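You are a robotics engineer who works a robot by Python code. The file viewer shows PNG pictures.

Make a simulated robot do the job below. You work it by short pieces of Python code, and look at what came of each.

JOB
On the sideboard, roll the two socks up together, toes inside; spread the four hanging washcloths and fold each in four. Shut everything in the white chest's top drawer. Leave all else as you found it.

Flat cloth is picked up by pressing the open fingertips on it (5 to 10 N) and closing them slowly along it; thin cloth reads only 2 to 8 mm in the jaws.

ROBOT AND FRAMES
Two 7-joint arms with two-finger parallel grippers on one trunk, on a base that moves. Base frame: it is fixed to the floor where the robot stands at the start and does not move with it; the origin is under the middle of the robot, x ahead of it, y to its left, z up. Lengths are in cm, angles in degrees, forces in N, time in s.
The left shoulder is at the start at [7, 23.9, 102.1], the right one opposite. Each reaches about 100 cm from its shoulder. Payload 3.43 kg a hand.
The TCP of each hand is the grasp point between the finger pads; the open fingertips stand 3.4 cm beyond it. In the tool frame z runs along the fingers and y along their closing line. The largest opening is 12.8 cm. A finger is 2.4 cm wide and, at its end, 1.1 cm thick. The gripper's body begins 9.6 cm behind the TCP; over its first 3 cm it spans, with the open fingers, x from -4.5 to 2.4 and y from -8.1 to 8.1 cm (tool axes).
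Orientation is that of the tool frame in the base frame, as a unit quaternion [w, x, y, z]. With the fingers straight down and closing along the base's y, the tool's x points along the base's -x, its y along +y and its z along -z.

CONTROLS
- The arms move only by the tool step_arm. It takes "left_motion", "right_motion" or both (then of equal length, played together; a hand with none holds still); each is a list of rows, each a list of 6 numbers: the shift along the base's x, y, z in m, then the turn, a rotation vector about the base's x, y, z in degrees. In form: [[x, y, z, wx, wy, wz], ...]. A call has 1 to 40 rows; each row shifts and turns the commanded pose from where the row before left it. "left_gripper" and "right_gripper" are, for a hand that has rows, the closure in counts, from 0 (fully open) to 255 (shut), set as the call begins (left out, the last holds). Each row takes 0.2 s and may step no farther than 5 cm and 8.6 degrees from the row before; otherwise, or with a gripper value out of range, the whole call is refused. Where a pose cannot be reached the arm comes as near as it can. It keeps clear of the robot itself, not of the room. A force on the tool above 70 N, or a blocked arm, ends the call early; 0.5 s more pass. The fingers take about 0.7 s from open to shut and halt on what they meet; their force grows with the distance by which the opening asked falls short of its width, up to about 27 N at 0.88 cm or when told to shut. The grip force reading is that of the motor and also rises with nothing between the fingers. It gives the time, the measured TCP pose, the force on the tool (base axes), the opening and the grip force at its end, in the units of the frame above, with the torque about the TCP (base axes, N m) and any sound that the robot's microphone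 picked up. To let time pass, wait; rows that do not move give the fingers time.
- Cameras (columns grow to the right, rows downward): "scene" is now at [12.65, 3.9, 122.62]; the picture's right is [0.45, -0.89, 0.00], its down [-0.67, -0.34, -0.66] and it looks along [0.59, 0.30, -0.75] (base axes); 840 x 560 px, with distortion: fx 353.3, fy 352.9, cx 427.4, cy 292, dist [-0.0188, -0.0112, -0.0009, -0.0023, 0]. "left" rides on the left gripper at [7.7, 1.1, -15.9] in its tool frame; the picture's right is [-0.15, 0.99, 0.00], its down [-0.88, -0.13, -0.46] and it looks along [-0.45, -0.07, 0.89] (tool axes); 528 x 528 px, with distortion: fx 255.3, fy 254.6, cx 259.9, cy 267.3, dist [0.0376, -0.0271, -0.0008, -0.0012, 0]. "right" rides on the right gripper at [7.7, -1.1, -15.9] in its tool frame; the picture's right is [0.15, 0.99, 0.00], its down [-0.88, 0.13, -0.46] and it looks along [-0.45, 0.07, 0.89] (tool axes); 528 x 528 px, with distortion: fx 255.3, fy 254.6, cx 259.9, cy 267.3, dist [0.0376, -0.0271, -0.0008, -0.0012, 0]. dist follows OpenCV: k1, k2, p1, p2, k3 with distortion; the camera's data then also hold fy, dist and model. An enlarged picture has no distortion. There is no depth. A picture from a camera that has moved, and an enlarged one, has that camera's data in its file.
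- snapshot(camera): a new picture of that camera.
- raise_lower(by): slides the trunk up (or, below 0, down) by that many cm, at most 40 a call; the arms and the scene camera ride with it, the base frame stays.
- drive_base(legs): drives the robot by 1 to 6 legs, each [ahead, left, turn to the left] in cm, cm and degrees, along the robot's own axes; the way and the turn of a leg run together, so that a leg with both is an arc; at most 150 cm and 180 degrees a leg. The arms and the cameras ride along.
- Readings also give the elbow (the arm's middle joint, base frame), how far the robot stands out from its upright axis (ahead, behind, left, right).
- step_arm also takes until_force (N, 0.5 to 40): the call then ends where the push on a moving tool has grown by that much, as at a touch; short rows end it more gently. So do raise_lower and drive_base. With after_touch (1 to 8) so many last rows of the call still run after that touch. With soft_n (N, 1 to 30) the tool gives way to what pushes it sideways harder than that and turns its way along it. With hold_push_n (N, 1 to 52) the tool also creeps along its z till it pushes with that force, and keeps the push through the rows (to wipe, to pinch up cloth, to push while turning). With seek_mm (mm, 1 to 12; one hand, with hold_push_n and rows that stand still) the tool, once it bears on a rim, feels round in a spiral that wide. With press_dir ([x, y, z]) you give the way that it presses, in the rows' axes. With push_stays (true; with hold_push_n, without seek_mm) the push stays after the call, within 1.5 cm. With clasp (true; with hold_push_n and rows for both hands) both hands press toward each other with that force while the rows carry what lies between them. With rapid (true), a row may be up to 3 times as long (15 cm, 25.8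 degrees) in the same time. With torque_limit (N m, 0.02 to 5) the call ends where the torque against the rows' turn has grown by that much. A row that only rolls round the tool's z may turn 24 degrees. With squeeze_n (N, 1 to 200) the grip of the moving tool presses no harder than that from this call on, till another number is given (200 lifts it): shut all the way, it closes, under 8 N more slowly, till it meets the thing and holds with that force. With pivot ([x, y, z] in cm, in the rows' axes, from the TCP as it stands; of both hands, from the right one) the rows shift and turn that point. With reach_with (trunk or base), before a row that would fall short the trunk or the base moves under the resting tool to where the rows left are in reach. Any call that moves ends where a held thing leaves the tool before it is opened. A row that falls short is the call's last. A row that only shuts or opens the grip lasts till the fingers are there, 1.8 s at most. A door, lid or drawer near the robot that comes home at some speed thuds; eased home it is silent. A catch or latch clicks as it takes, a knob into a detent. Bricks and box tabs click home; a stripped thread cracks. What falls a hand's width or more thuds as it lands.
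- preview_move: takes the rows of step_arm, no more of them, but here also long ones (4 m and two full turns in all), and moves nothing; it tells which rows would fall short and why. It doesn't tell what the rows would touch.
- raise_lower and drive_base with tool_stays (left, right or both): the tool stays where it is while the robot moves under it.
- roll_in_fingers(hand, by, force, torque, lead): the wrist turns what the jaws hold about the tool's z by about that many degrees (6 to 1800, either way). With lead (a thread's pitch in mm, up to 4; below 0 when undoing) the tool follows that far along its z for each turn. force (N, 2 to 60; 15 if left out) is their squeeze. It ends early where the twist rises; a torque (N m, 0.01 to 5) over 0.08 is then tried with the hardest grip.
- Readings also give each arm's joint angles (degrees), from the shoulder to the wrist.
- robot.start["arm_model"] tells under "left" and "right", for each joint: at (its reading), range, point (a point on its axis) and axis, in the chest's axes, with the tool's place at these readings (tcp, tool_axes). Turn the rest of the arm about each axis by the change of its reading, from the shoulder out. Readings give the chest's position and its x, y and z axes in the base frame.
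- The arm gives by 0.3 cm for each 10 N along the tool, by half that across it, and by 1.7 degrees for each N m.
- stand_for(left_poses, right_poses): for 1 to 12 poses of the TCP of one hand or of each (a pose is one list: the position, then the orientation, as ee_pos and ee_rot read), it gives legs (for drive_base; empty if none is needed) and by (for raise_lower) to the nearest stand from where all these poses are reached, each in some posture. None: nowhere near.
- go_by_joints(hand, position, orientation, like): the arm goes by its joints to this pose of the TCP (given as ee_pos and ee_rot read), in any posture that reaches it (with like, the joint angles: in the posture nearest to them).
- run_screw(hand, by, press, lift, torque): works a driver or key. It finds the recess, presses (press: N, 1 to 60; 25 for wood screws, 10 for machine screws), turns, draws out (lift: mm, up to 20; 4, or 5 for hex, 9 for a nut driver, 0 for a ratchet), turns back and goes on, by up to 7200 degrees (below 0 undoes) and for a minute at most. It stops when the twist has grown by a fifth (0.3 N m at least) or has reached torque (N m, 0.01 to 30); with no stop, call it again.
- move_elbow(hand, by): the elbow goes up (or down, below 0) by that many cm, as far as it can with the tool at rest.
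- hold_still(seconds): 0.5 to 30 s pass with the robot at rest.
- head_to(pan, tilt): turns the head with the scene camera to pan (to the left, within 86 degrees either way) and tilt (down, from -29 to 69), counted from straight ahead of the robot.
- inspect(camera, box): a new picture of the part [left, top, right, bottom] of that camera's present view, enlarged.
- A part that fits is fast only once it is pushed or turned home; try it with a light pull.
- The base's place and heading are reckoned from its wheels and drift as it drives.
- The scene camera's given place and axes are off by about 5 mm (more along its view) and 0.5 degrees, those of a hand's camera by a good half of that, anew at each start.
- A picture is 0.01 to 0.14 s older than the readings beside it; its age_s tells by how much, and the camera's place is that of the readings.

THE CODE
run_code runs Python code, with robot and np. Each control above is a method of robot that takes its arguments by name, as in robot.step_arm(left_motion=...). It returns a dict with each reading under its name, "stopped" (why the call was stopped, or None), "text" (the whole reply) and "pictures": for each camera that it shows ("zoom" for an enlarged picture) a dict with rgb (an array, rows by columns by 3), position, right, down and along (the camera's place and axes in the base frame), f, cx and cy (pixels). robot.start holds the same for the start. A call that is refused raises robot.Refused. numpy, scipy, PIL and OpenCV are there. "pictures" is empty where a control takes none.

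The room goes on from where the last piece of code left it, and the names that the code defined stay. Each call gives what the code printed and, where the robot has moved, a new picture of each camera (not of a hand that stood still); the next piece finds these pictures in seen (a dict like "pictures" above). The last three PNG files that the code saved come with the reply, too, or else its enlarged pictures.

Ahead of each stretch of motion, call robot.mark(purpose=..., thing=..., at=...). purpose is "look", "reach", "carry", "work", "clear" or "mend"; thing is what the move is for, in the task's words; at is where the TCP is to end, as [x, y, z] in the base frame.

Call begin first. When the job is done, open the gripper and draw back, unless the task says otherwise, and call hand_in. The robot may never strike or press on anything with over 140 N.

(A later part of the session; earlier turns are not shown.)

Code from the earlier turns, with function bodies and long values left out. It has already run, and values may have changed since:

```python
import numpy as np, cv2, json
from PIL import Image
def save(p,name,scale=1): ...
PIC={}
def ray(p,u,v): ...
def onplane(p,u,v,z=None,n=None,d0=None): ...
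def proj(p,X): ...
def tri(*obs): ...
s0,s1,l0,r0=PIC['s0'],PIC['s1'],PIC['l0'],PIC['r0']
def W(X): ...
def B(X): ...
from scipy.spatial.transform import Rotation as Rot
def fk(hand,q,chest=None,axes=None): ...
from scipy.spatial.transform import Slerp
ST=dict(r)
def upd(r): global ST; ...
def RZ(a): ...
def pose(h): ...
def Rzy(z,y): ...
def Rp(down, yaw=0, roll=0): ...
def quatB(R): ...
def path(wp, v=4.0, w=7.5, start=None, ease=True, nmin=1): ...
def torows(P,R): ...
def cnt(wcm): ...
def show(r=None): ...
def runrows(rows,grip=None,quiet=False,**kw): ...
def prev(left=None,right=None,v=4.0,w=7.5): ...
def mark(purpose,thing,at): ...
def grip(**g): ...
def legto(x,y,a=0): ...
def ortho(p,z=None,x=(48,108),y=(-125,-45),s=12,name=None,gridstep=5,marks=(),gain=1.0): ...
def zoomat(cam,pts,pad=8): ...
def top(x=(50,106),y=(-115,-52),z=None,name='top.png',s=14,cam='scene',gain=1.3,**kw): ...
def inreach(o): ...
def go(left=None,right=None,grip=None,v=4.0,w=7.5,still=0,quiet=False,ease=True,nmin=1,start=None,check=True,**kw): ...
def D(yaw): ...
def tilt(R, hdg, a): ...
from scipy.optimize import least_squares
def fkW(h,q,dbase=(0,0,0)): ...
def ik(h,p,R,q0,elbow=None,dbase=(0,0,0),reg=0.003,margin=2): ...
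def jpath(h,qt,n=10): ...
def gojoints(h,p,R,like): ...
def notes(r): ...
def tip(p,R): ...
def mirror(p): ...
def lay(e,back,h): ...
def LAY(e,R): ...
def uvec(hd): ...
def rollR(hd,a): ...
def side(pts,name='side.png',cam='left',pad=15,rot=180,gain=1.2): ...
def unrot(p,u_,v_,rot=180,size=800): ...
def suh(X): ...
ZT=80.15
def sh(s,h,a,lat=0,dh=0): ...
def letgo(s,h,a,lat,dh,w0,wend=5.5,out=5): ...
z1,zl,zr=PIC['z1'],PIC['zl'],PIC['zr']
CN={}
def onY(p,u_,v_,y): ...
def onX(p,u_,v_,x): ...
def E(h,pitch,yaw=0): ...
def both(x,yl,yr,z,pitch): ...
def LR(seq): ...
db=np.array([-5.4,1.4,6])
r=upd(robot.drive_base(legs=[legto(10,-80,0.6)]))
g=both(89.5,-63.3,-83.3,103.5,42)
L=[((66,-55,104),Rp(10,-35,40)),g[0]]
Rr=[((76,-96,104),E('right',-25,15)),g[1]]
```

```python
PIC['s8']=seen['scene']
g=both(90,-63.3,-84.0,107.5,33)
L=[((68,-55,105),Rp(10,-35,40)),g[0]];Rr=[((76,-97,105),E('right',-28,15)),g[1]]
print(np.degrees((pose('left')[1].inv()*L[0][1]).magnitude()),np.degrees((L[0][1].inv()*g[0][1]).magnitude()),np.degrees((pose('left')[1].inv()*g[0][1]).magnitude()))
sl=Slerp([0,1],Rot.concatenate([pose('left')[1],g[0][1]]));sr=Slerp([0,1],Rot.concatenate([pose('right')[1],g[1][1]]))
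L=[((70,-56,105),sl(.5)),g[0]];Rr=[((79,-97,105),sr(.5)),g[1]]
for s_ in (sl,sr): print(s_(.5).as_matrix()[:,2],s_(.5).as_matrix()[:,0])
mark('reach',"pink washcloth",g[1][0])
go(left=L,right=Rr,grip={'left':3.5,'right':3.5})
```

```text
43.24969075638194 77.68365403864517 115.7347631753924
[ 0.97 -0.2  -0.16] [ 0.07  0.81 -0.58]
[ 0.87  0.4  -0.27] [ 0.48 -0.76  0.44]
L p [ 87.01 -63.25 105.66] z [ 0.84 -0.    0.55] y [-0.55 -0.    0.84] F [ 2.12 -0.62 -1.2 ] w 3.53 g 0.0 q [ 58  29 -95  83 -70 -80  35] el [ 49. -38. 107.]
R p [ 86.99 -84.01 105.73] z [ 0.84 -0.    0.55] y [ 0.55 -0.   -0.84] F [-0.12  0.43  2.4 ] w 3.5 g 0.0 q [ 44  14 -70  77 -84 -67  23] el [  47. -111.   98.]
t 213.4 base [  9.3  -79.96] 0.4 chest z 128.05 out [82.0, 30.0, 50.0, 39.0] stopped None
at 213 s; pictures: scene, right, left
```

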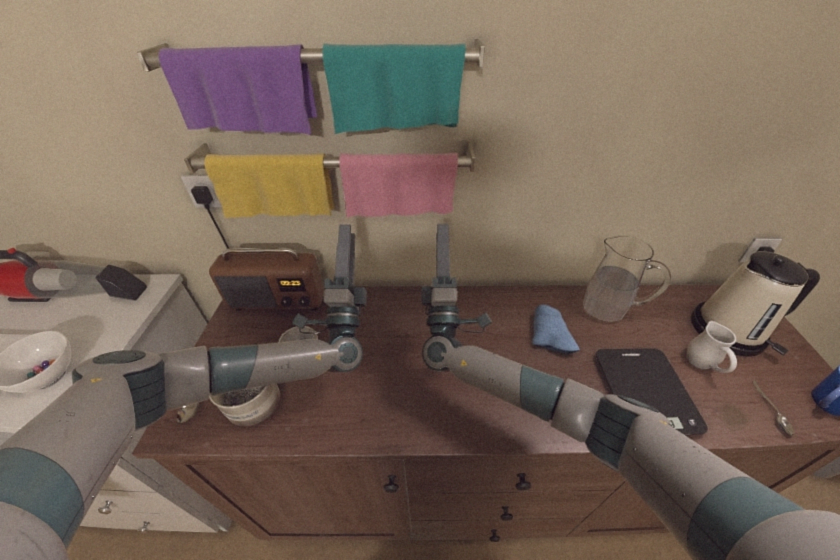

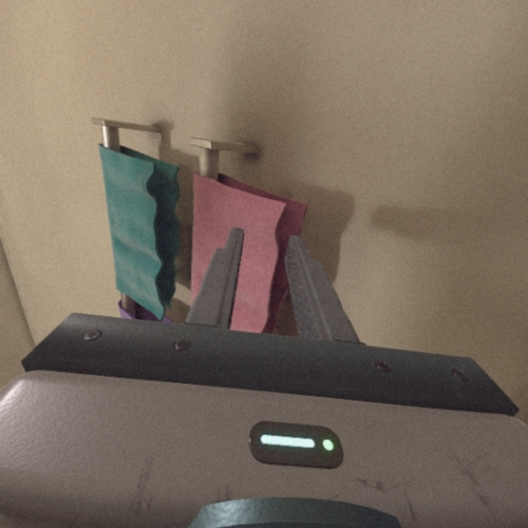

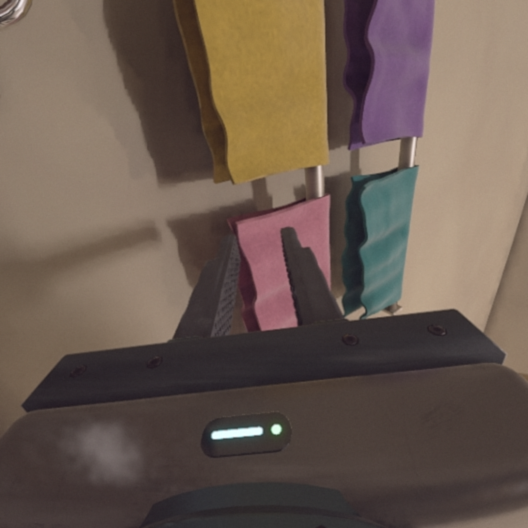

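```python
def fingerpts(h):
    p,R=pose(h);M=R.as_matrix();w=ST[h+'_width']
    return [p+M@np.array([sx*1.0,sy*(w/2+t),3.4]) for sy in(-1,1) for sx in(-1,1) for t in (0,1.1)]
def drawpts(p,pts,name,scale=1,col=(0,255,0),gain=1.2,size=None):
    im=np.clip(p['rgb']*gain,0,255).astype(np.uint8)
    if scale!=1: im=cv2.resize(im,None,fx=scale,fy=scale,interpolation=cv2.INTER_CUBIC)
    if len(pts):
        for uv in proj(p,B(np.array(pts))): cv2.circle(im,tuple(np.round((uv+.5)*scale-.5).astype(int)),2,col,-1)
    Image.fromarray(im).save(name)
PIC['zs']=robot.inspect(camera='scene',box=[315,175,475,282])['pictures']['zoom']
drawpts(PIC['zs'],fingerpts('left')+fingerpts('right'),'a.png')
PIC['zL']=robot.inspect(camera='left',box=[190,150,350,310])['pictures']['zoom']
PIC['zR']=robot.inspect(camera='right',box=[180,150,340,310])['pictures']['zoom']
drawpts(PIC['zL'],fingerpts('left'),'b.png');drawpts(PIC['zR'],fingerpts('right'),'c.png')
PIC['l7'],PIC['r9'],PIC['s9']=seen['left'],seen['right'],seen['scene']
```

```text
at 213 s; pictures: a.png, b.png, c.png
```

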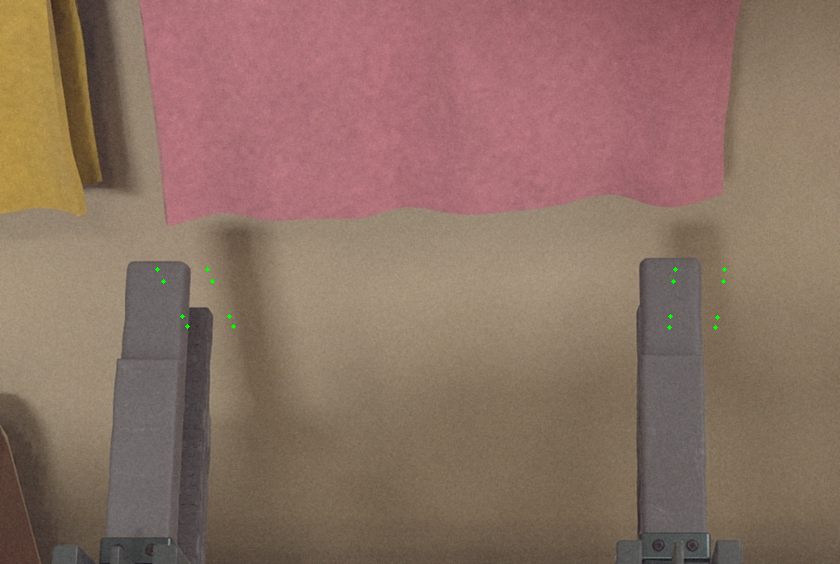

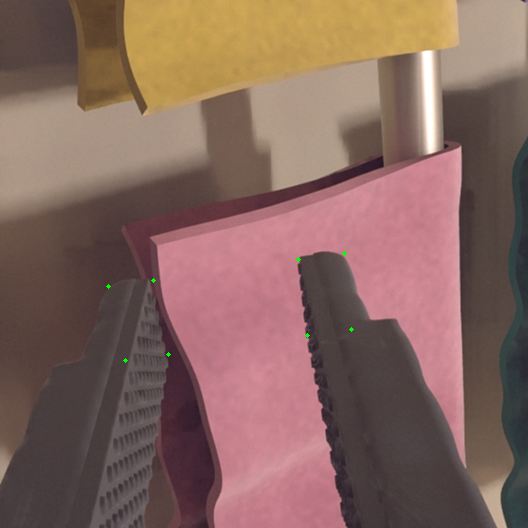

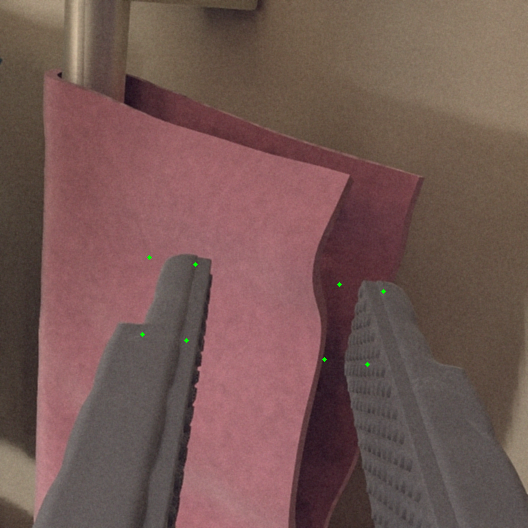

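```python
CAL={'scene':np.zeros(6),'left':np.zeros(6),'right':np.zeros(6)}
def cal(p,cam,k=None):
    k=CAL[cam] if k is None else k
    A=np.stack([p['right'],p['down'],p['along']],1).astype(float)
    A2=A@Rot.from_rotvec(np.radians(k[:3])).as_matrix()
    q=dict(p);q['position']=np.array(p['position'])+A@k[3:];q['right'],q['down'],q['along']=A2.T;return q
OBS={'scene':[],'left':[],'right':[]}
def toolpt(h,v): p,R=pose(h);return p+R.as_matrix()@np.array(v,float)
wl,wr=ST['left_width']/2,ST['right_width']/2
OBS['scene']+=[(PIC['zs'],toolpt('left',[0,wl+1.0,3.4]),(158,262)),(PIC['zs'],toolpt('right',[0,-wr-1.0,3.4]),(670,258.5))]
OBS['left']+=[(PIC['zL'],toolpt('left',[1.1,-wl,3.4]),(152,280)),(PIC['zL'],toolpt('left',[1.1,wl,3.4]),(298,257))]
OBS['right']+=[(PIC['zR'],toolpt('right',[1.1,-wr,3.4]),(212,260)),(PIC['zR'],toolpt('right',[1.1,wr,3.4]),(361,282))]
def fitcal(cam):
    sg=np.array([.5,.5,.5,.5,.5,.8]) if cam=='scene' else np.array([.3,.3,.3,.3,.3,.3])
    def f(k):
        e=[]
        for p,X,uv in OBS[cam]:
            q=cal(p,cam,k);d=np.linalg.norm(B(X)-q['position']);e+=list((proj(q,B(X))[0]-uv)/p['f']*d/.08)
        return np.concatenate([e,k/sg])
    s=least_squares(f,np.zeros(6));CAL[cam]=s.x;print(cam,s.x,'res cm',np.round(s.fun[:-6]*.08,2))
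for cam in CAL: fitcal(cam)
zs,zL,zR=cal(PIC['zs'],'scene'),cal(PIC['zL'],'left'),cal(PIC['zR'],'right')
for n,o in dict(pBL=[(zs,168,224),(zL,157,243)],pBR=[(zs,722,192),(zR,348,174)],yBR=[(zs,84,215),(zL,147,113)],ybackR=[(zs,101,181),(zL,86,108)]).items():
    X,e=tri(*o);CN[n]=W(X);print(n,W(X),e)
print('pink back L',onY(zL,126,230,CN['pBL'][1]),'back R',onY(zR,421,178,CN['pBR'][1]))
def edge_match(pa,ca,pb,cb):
    # two pixel polylines of one edge -> 3D points
    cb=np.array(cb,float);t=np.linspace(0,len(cb)-1,200);cbb=np.stack([np.interp(t,np.arange(len(cb)),cb[:,i]) for i in(0,1)],1);out=[]
    for a in ca:
        best=min(((lambda r:(sum(r[1])+0*1e-9,r[0]))(tri((pa,*a),(pb,*b))) for b in cbb),key=lambda z:z[0]);out.append(W(best[1]))
    return np.array(out)
print(edge_match(zs,[(190,220),(210,215),(235,212)],zL,[(157,243),(160,290),(172,325),(195,370),(210,430),(221,480)]))
print(edge_match(zs,[(700,200),(680,206),(660,206)],zR,[(348,174),(328,215),(313,260),(317,300),(321,330),(305,400)]))
```

```text
scene [-0.24  0.45  0.39  0.43  0.24 -0.69] res cm [-0.03 -0.02  0.04  0.02]
left [ 0.02 -0.01  0.02 -0.01 -0.06  0.02] res cm [ 0.01 -0.03 -0.01  0.03]
right [ 0.01 -0.14 -0.03 -0.39 -0.03  0.13] res cm [ 0.03  0.02 -0.06 -0.02]
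pBL [ 94.29 -62.47 108.04] [0.02, 0.02]
pBR [ 95.18 -86.52 109.04] [0.02, 0.02]
yBR [ 94.28 -58.93 108.5 ] [0.04, 0.04]
ybackR [ 97.7  -58.95 108.23] [0.02, 0.02]
pink back L [ 96.34 -62.47 108.08] back R [ 97.18 -86.52 107.6 ]
[[ 94.6  -63.36 108.07]
 [ 94.9  -64.2  108.14]
 [ 94.9  -65.3  108.29]]
[[ 94.52 -85.56 109.04]
 [ 94.07 -84.66 109.  ]
 [ 94.08 -83.8  109.  ]]
at 213 s; pictures: none, as the robot has not moved
```

```python
def hook(h,xe,y,ze,depth,pitch=36,g=3.5,clear=0.55):
    a=np.radians(pitch);L_=np.array([xe,y,ze-clear])+depth*np.array([np.cos(a),0,np.sin(a)])
    return tip(L_+g/2*np.array([-np.sin(a),0,np.cos(a)]),E(h,pitch))
eL_,eR_=(94.7,-64.1,108.1),(94.3,-84.9,109.0)
mark('reach',"pink washcloth",hook('right',*eR_,2.5)[0])
go(left=[hook('left',*eL_,-1.8),hook('left',*eL_,2.5)],right=[hook('right',*eR_,-1.8),hook('right',*eR_,2.5)],v=[2,1.5],still=1)
def tips2(name,box=(190,150,350,310),gain=1.2):
    ims=[]
    for h in('left','right'):
        p=robot.inspect(camera=h,box=list(box))['pictures']['zoom'];PIC['z'+h]=p
        ims.append(np.rot90(np.clip(p['rgb']*gain,0,255).astype(np.uint8),1 if h=='left' else -1))
    Image.fromarray(np.hstack(ims)).save(name)
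tips2('a.png')
```

```text
L p [ 92.98 -64.16 108.43] z [ 0.81 -0.    0.59] y [-0.59  0.    0.81] F [ 2.  -0.7 -1.3] w 3.53 g 0.2 q [ 62  24 -94  71 -70 -76  41] el [ 52. -42. 109.]
R p [ 92.55 -84.83 109.32] z [0.81 0.   0.59] y [ 0.59  0.   -0.81] F [-0.33  0.37  2.3 ] w 3.5 g 0.1 q [ 50  12 -70  67 -86 -64  31] el [  50. -109.  102.]
t 215.8 base [  9.31 -79.96] 0.4 chest z 128.13 out [88.0, 30.0, 46.0, 38.0] stopped None
at 216 s; pictures: scene, right, left, a.png
```

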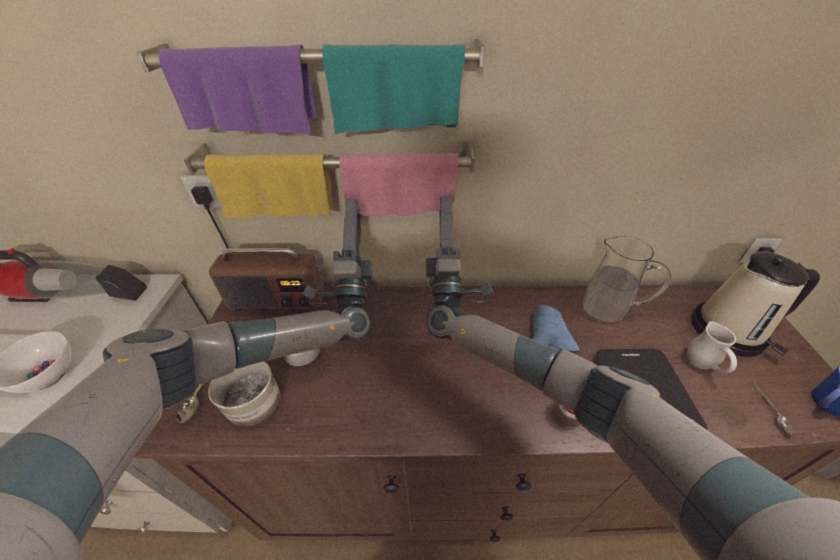

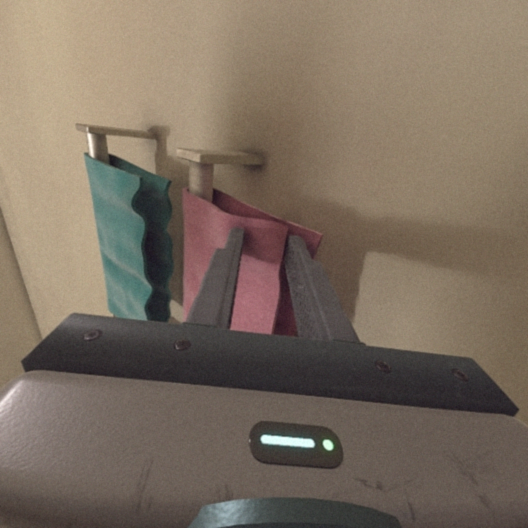

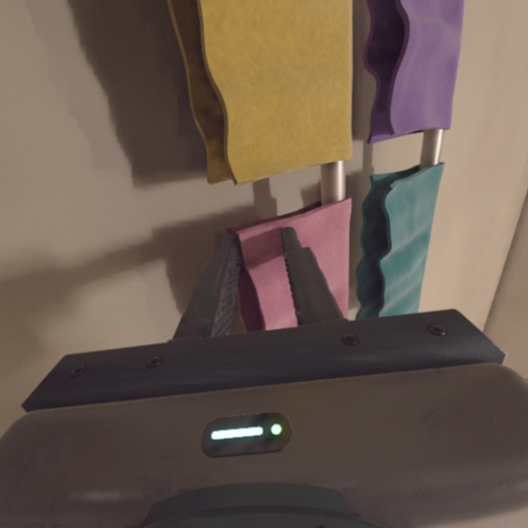

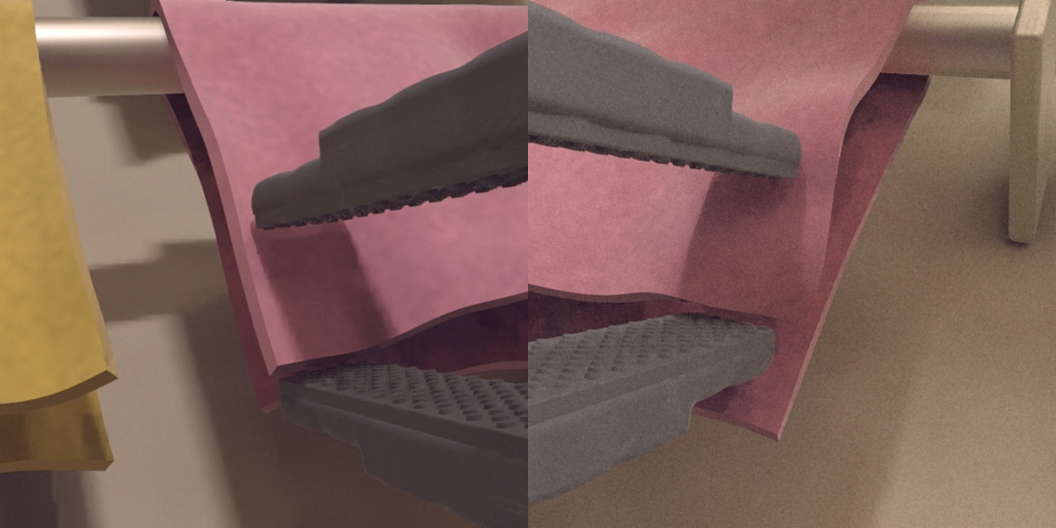

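```python
PIC['zs']=robot.inspect(camera='scene',box=[320,150,480,257])['pictures']['zoom']
drawpts(cal(PIC['zs'],'scene'),[CN['pBL'],CN['pBR']],'a.png')
drawpts(cal(PIC['zleft'],'left'),[CN['pBL'],eL_],'b.png',scale=1.5);drawpts(cal(PIC['zright'],'right'),[CN['pBR'],eR_],'c.png',scale=1.5)
print(toolpt('left',[0,-1.75,3.4]),toolpt('left',[0,1.75,3.4]),toolpt('right',[0,1.75,3.4]),toolpt('right',[0,-1.75,3.4]))
```

```text
[ 96.76 -64.17 109.  ] [ 94.71 -64.16 111.84] [ 96.32 -84.81 109.91] [ 94.26 -84.82 112.74]
at 216 s; pictures: a.png, b.png, c.png
```

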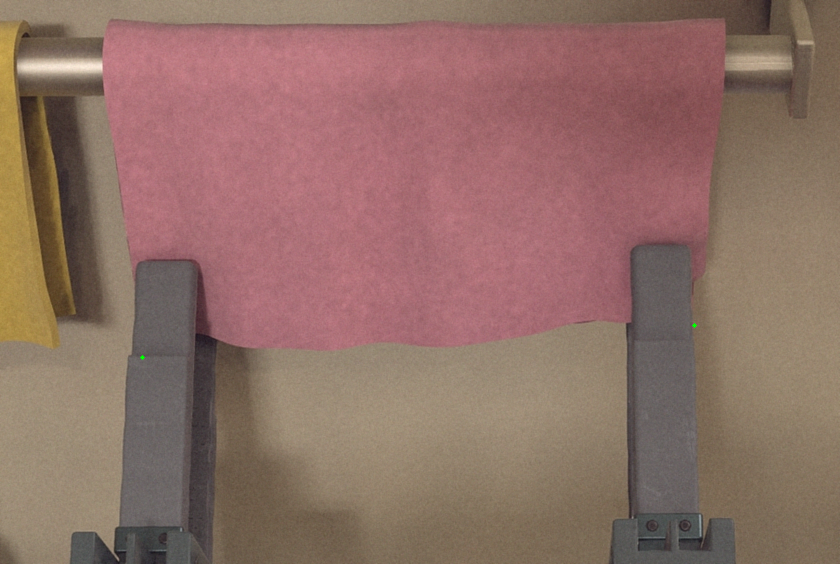

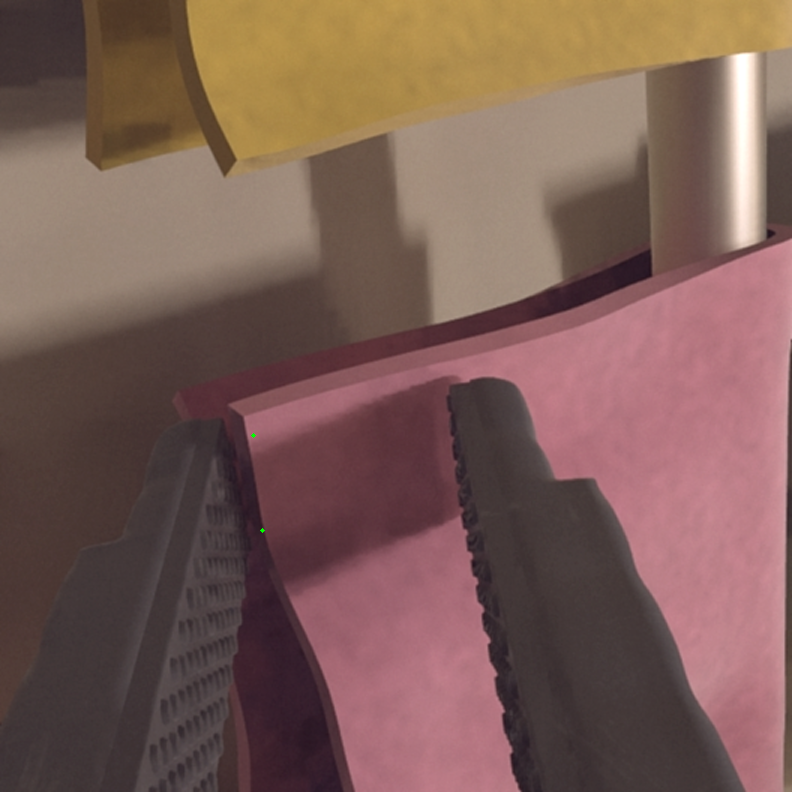

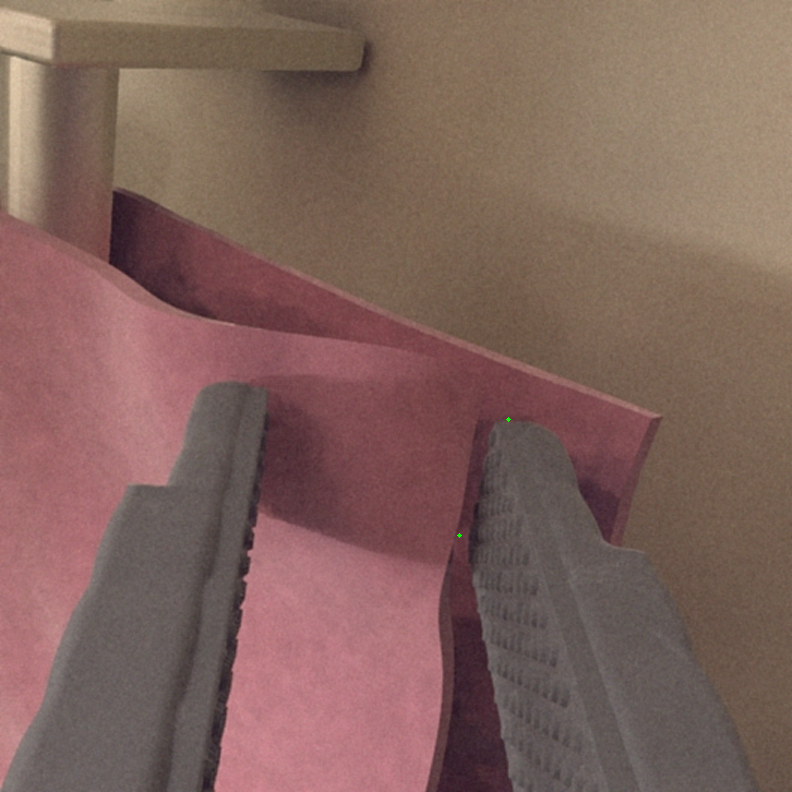

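```python
pl,_=pose('left');pr_,_=pose('right')
mark('mend',"pink washcloth",pr_+[0,0,-1])
go(left=[(pl+[-0.35,0,-0.75],None)],right=[(pr_+[-0.2,0,-1.0],None)],grip={'left':4.5,'right':4.5},v=0.7,still=2,ease=False)
tips2('a.png')
PIC['zs']=robot.inspect(camera='scene',box=[320,150,480,257])['pictures']['zoom']
drawpts(cal(PIC['zleft'],'left'),[CN['pBL'],eL_],'b.png',scale=1.5);drawpts(cal(PIC['zright'],'right'),[CN['pBR'],eR_],'c.png',scale=1.5)
```

```text
L p [ 92.57 -64.03 107.74] z [ 0.81 -0.    0.58] y [-0.58  0.    0.81] F [ 1.94 -0.49 -1.  ] w 4.51 g 0.1 q [ 61  24 -94  71 -70 -77  41] el [ 52. -42. 108.]
R p [ 92.33 -84.89 108.38] z [0.81 0.   0.59] y [ 0.59  0.   -0.81] F [-0.12  0.43  2.8 ] w 4.51 g 0.1 q [ 49  11 -70  66 -87 -64  32] el [  50. -109.  101.]
t 217.6 base [  9.31 -79.96] 0.4 chest z 128.13 out [88.0, 30.0, 46.0, 38.0] stopped None
at 218 s; pictures: scene, right, left, a.png, b.png, c.png
```

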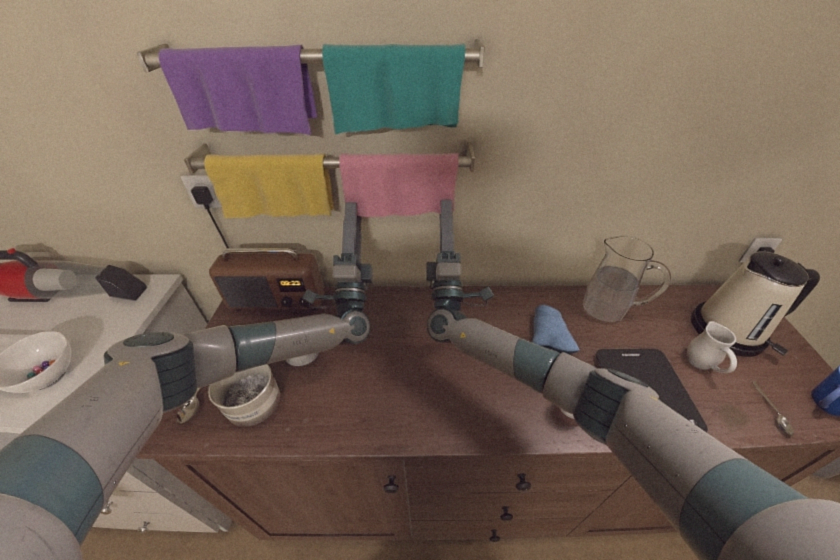

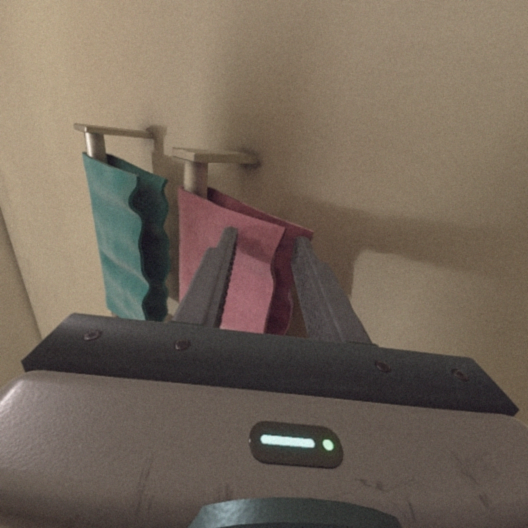

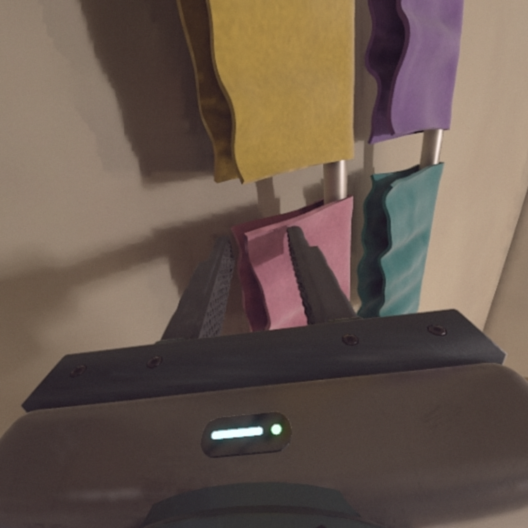

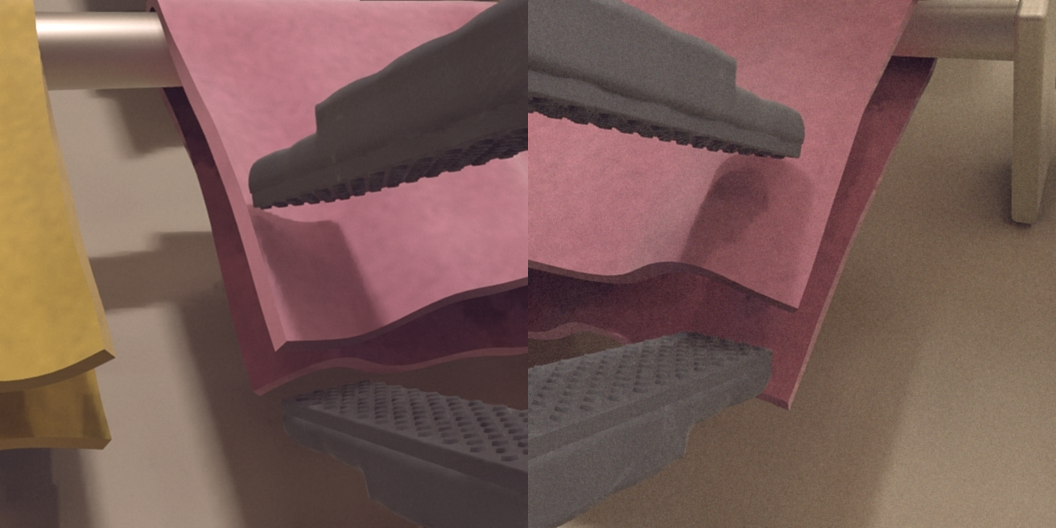

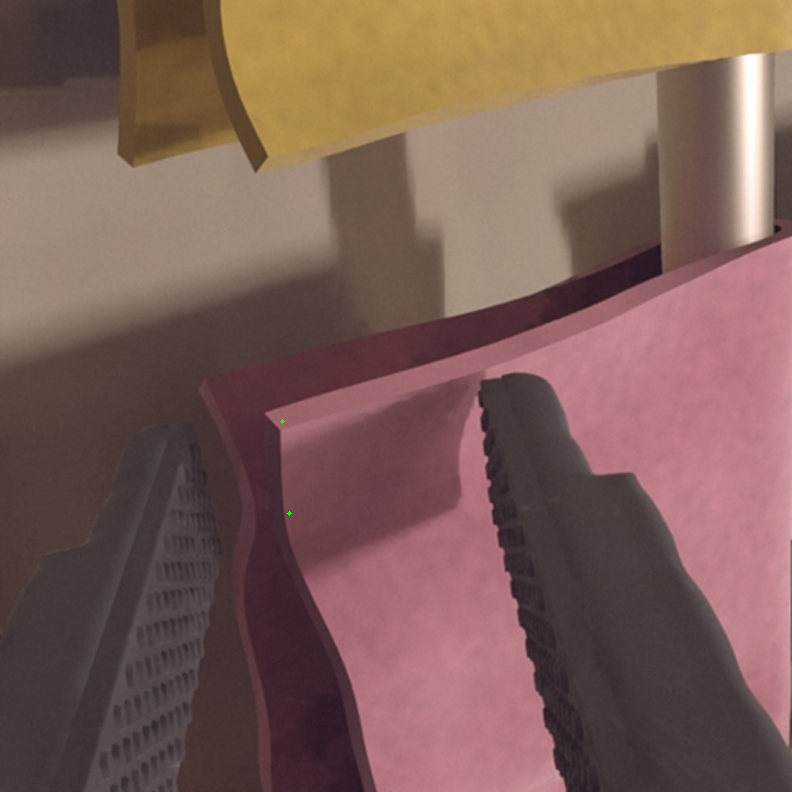

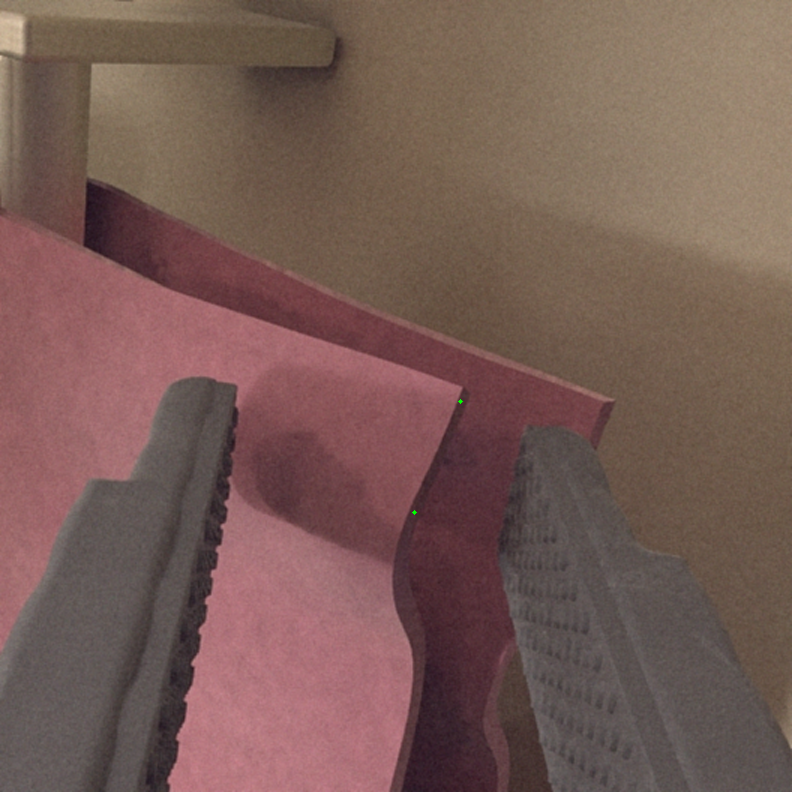

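```python
def lowtip(h,x,y,z,pitch=36,g=4.5):
    a=np.radians(pitch);return tip(np.array([x,y,z])+g/2*np.array([-np.sin(a),0,np.cos(a)]),E(h,pitch))
mark('reach',"pink washcloth",lowtip('left',97.1,-64.2,108.45)[0])
go(left=[lowtip('left',95.7,-64.2,107.8),lowtip('left',95.7,-64.2,108.65),lowtip('left',97.1,-64.2,108.5)],
   right=[lowtip('right',96.3,-84.9,108.9),lowtip('right',96.3,-84.9,109.3),lowtip('right',96.4,-84.9,109.6)],v=0.45,still=2)
tips2('a.png')
```

```text
L p [ 93.11 -64.23 108.36] z [ 0.81 -0.    0.58] y [-0.58  0.    0.81] F [ 2.35 -0.47 -1.3 ] w 4.51 g 0.1 q [ 61  23 -93  71 -70 -76  41] el [ 52. -42. 108.]
R p [ 92.36 -84.89 109.38] z [ 0.81 -0.    0.59] y [ 0.59 -0.   -0.81] F [-0.26  0.25  2.6 ] w 4.51 g 0.0 q [ 50  12 -69  68 -86 -64  30] el [  50. -109.  101.]
t 220.6 base [  9.31 -79.96] 0.4 chest z 128.13 out [88.0, 30.0, 46.0, 38.0] stopped None
at 221 s; pictures: scene, right, left, a.png
```

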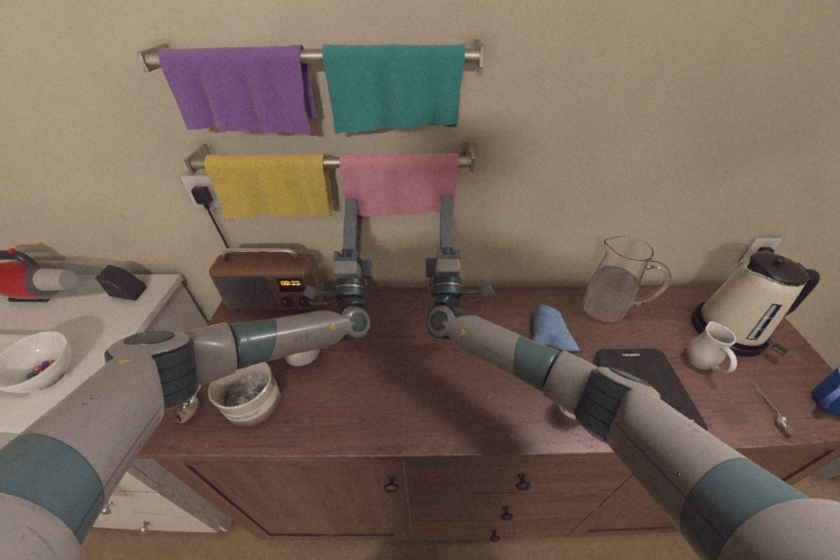

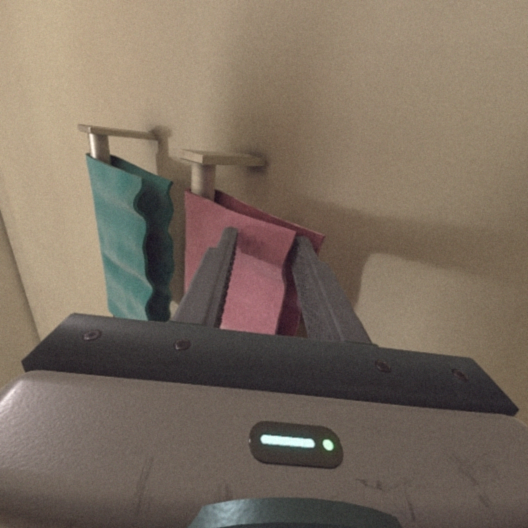

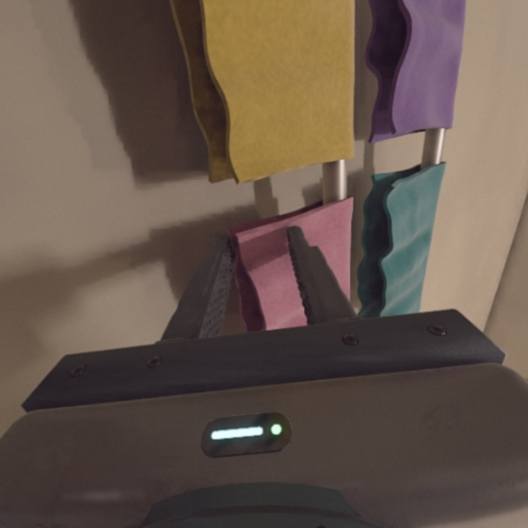

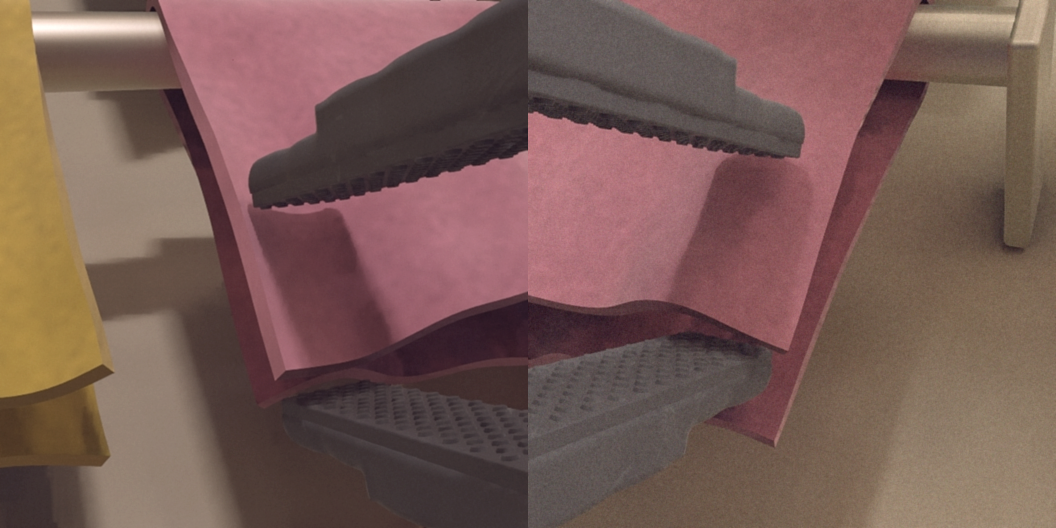

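```python
import inspect as _ins
show()
tips2('t.png')
```

```text
L p [ 93.11 -64.23 108.36] z [ 0.81 -0.    0.58] y [-0.58  0.    0.81] F [ 2.35 -0.47 -1.3 ] w 4.51 g 0.1 q [ 61  23 -93  71 -70 -76  41] el [ 52. -42. 108.]
R p [ 92.36 -84.89 109.38] z [ 0.81 -0.    0.59] y [ 0.59 -0.   -0.81] F [-0.26  0.25  2.6 ] w 4.51 g 0.0 q [ 50  12 -69  68 -86 -64  30] el [  50. -109.  101.]
t 220.6 base [  9.31 -79.96] 0.4 chest z 128.13 out [88.0, 30.0, 46.0, 38.0] stopped None
at 222 s; pictures: t.png
```

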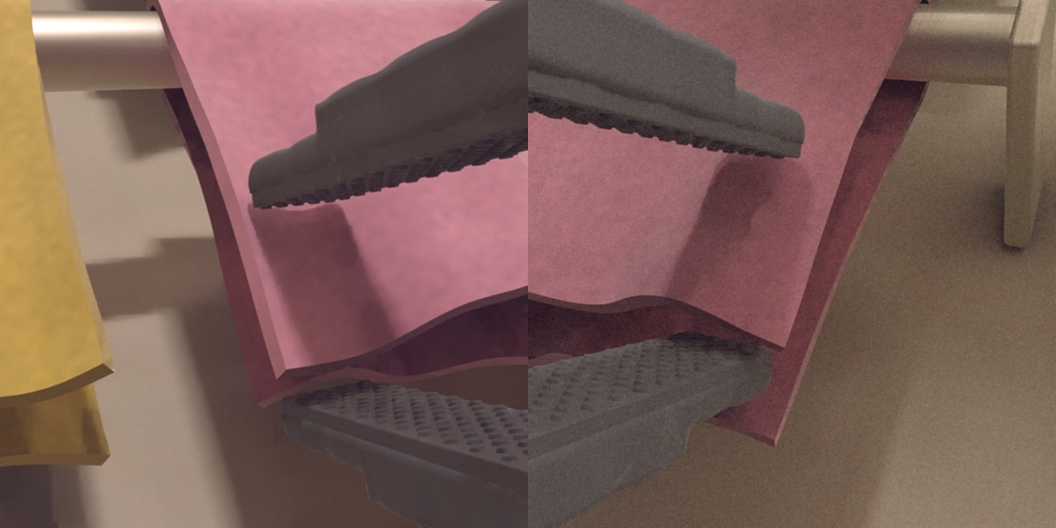

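```python
mark('reach','pink washcloth',pose('left')[0])
r=grip(left=0,right=0,n=1,squeeze_n=20)
tips2('t.png')
```

```text
L p [ 93.11 -64.31 108.26] z [0.81 0.   0.59] y [-0.59 -0.    0.81] F [ 1.73 -0.55 -1.  ] w 0.32 g 16.6 q [ 61  23 -93  70 -71 -76  41] el [ 52. -42. 108.]
R p [ 92.3  -84.88 109.44] z [ 0.81 -0.    0.58] y [ 0.58 -0.   -0.81] F [-0.22  0.45  2.9 ] w 0.32 g 17.2 q [ 49  12 -69  68 -85 -64  29] el [  50. -109.  101.]
t 224.1 base [  9.31 -79.96] 0.4 chest z 128.13 out [87.0, 30.0, 45.0, 38.0] stopped None
at 224 s; pictures: scene, right, left, t.png
```

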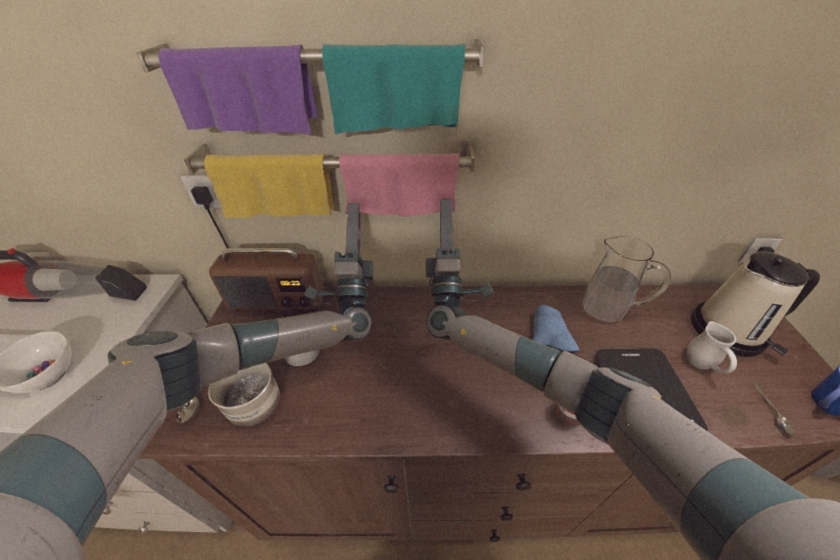

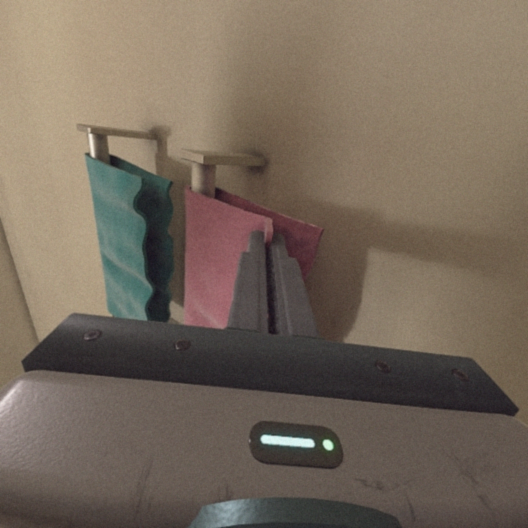

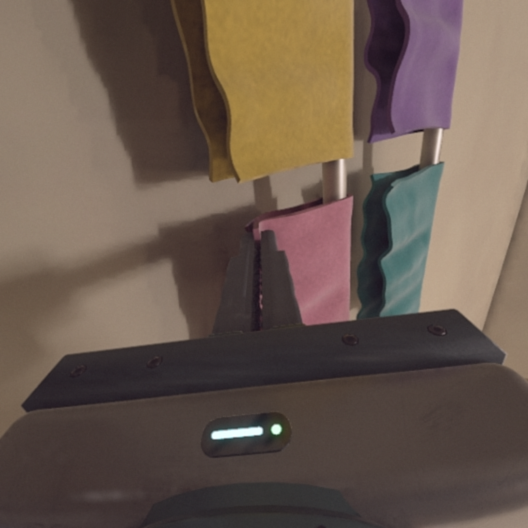

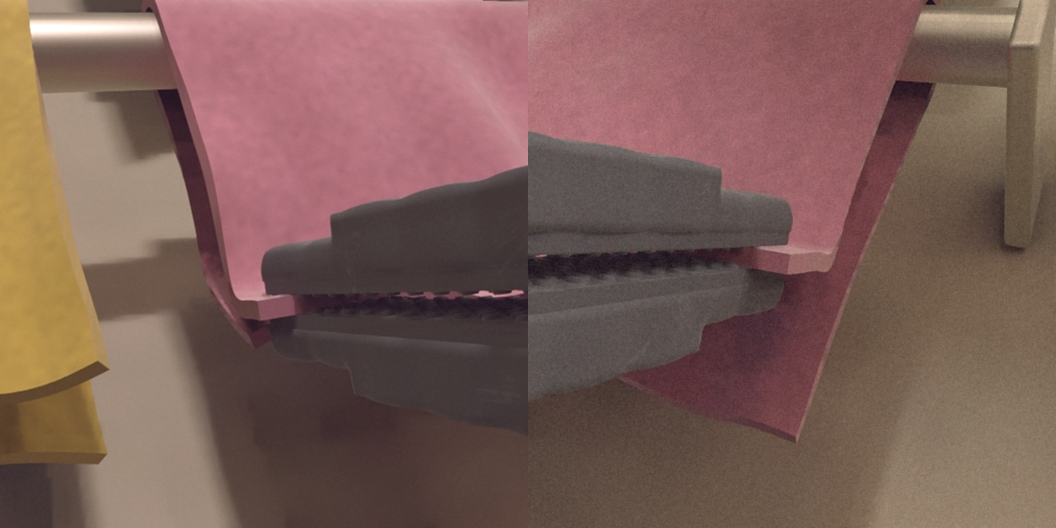

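```python
seq=[both(88,-64.2,-85.0,114,20),both(77,-64.15,-85.05,118,0),both(68.5,-64.15,-85.05,119,-15)]
prev(**LR(seq))
# check the later poses too
seq2=seq+[both(74,-76,-96.9,114,-20),both(84,-81.8,-102.7,106,-25),both(80,-81.8,-102.7,103,-28),both(58,-81.8,-102.7,83.2,-52),both(55.5,-81.8,-102.7,82.2,-55)]
prev(**LR(seq2))
mark('carry','pink washcloth',seq[-1][0][0])
r=go(**LR(seq),v=2.5)
```

```text
9 rows: left hand would fall short: row 8, 9 (row 8: joint 4 at its end (1 is at the shoulder); short by 2.9 cm and 5.0 degrees; the last pose is in reach with the trunk moved by 15.0 cm; with reach_with the robot looks for a place from which the rows are in reach)
26 rows: left hand would fall short: row 8, 9 (row 8: joint 4 at its end (1 is at the shoulder); short by 3.7 cm and 6.0 degrees; another posture of the arm reaches the last pose; with reach_with the robot looks for a place from which the rows are in reach)
Traceback (most recent call last):
  File "code80", line 7, in <module>
    r=go(**LR(seq),v=2.5)
  File "code15", line 13, in go
    if not ok: raise RuntimeError('not moved: '+t)
               ^^^^^^^^^^^^^^^^^^^^^^^^^^^^^^^^^^^
RuntimeError: not moved: left hand would fall short: row 12, 13, 14 (row 12: joint 4 at its end (1 is at the shoulder); short by 1.2 cm and 2.0 degrees; the last pose is in reach with the trunk moved by 15.0 cm; with reach_with the robot looks for a place from which the rows are in reach)
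at 224 s; pictures: scene
```

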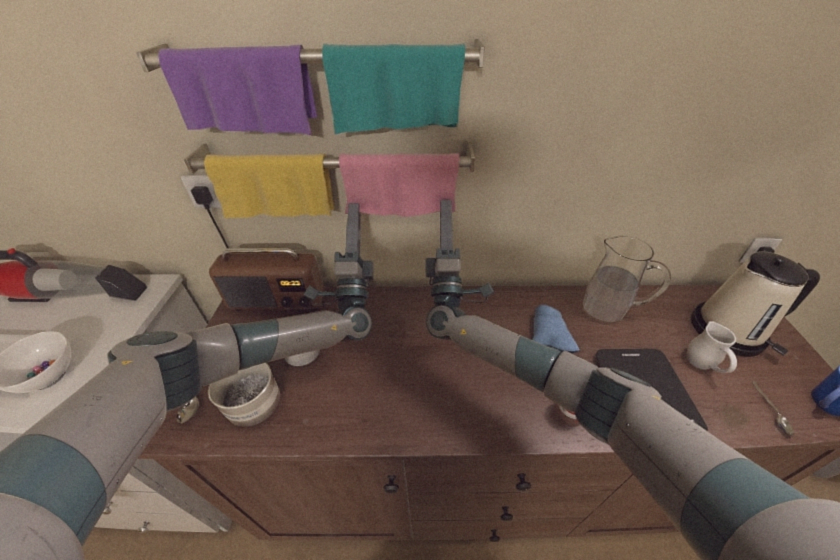

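```python
for (x,z,p) in [(70.5,110,0),(70.5,110,-10),(71,111,-20),(70,112,0)]:
    seq=[both(88,-64.2,-85.0,112,22),both(79,-64.15,-85.05,112,10+p/2),both(x,-64.15,-85.05,z,p)]
    print((x,z,p),np.hypot(97-x,121.2-z));prev(**LR(seq))
    seq2=seq+[both(75,-76,-96.9,109,-15),both(84,-81.8,-102.7,106,-25),both(80,-81.8,-102.7,103,-28),both(58,-81.8,-102.7,83.2,-52),both(55.5,-81.8,-102.7,82.2,-55)]
    prev(**LR(seq2))
```

```text
(70.5, 110, 0) 28.769602013236124
8 rows: every row is in reach
25 rows: every row is in reach
(70.5, 110, -10) 28.769602013236124
8 rows: every row is in reach
25 rows: every row is in reach
(71, 111, -20) 27.9291961932312
9 rows: every row is in reach
26 rows: left hand would fall short: row 9 (row 9: joint 4 at its end (1 is at the shoulder); short by 0.3 cm and 1.0 degrees; another posture of the arm reaches the last pose; with reach_with the robot looks for a place from which the rows are in reach)
(70, 112, 0) 28.524375540929903
8 rows: every row is in reach
25 rows: every row is in reach
at 224 s; pictures: scene
```

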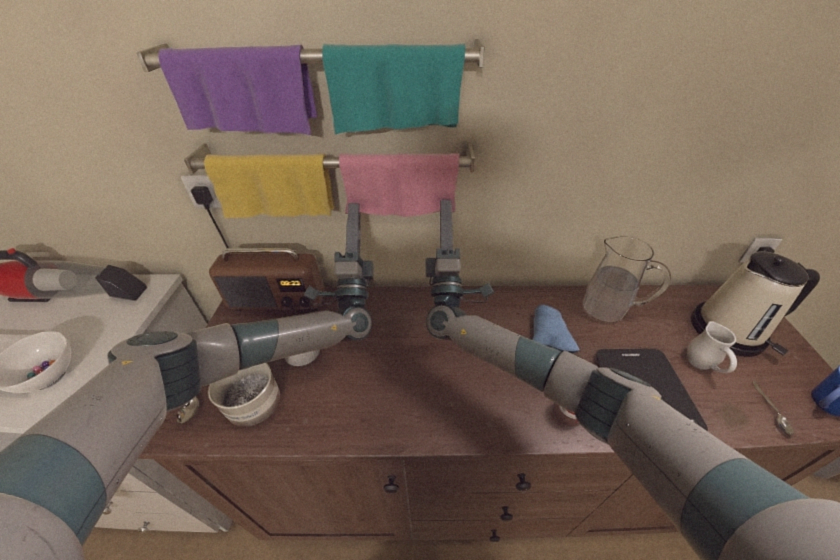

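```python
seq=[both(88,-64.2,-85.0,112,22),both(79,-64.15,-85.05,112,8),both(70.5,-64.15,-85.05,110.5,-8)]
mark('carry','pink washcloth',seq[-1][0][0])
r=go(**LR(seq),v=2.5)
```

```text
L p [ 67.15 -64.07 111.  ] z [ 0.99 -0.   -0.14] y [0.14 0.   0.99] F [ 0.91 -2.12 -2.7 ] w 0.32 g 16.6 q [  62   40  -89  144  -20 -102   -6] el [ 47. -31. 112.]
R p [ 67.12 -85.07 110.94] z [ 0.99  0.   -0.13] y [-0.13 -0.01 -0.99] F [-0.02  1.43  2.3 ] w 0.32 g 16.9 q [ 36  17 -63 137 -34 -98 -37] el [  43. -113.   95.]
t 227.1 base [  9.31 -79.96] 0.4 chest z 128.03 out [61.0, 30.0, 56.0, 42.0] stopped None
at 227 s; pictures: scene, right, left
```

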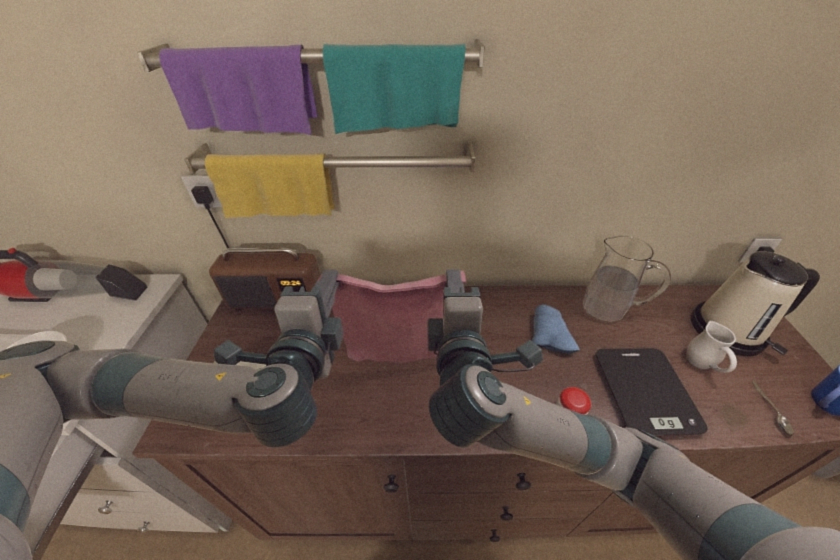

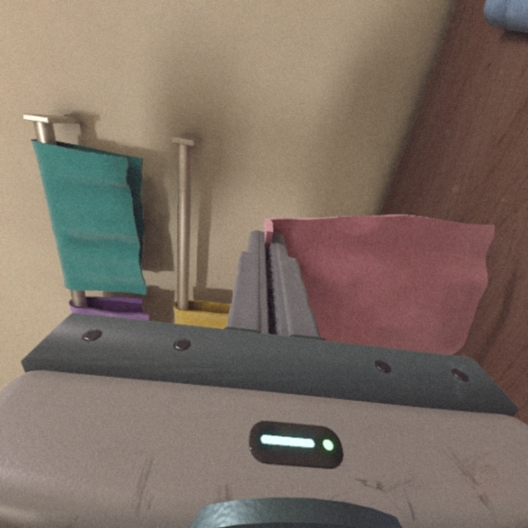

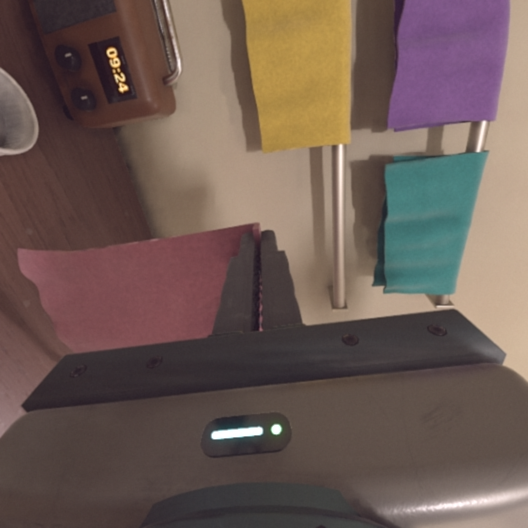

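```python
S={k:cal(robot.snapshot(camera=k)['pictures'][k],k) for k in ('scene','left','right')}
print(tri((S['left'],18,249),(S['scene'],348,358)))
print(onY(S['left'],18,249,-62.6),onY(S['right'],494,225,-86.6))
p=zoomat('scene',[[71,-60,112],[71,-90,112],[71,-60,84],[71,-90,84]]);Image.fromarray(p['rgb']).save('a.png');PIC['z']=cal(p,'scene')
```

```text
(array([ 82.48, -47.81,  85.72]), [0.05, 0.05])
[ 70.7  -62.6   87.11] [ 81.44 -86.6   76.89]
at 230 s; pictures: a.png
```

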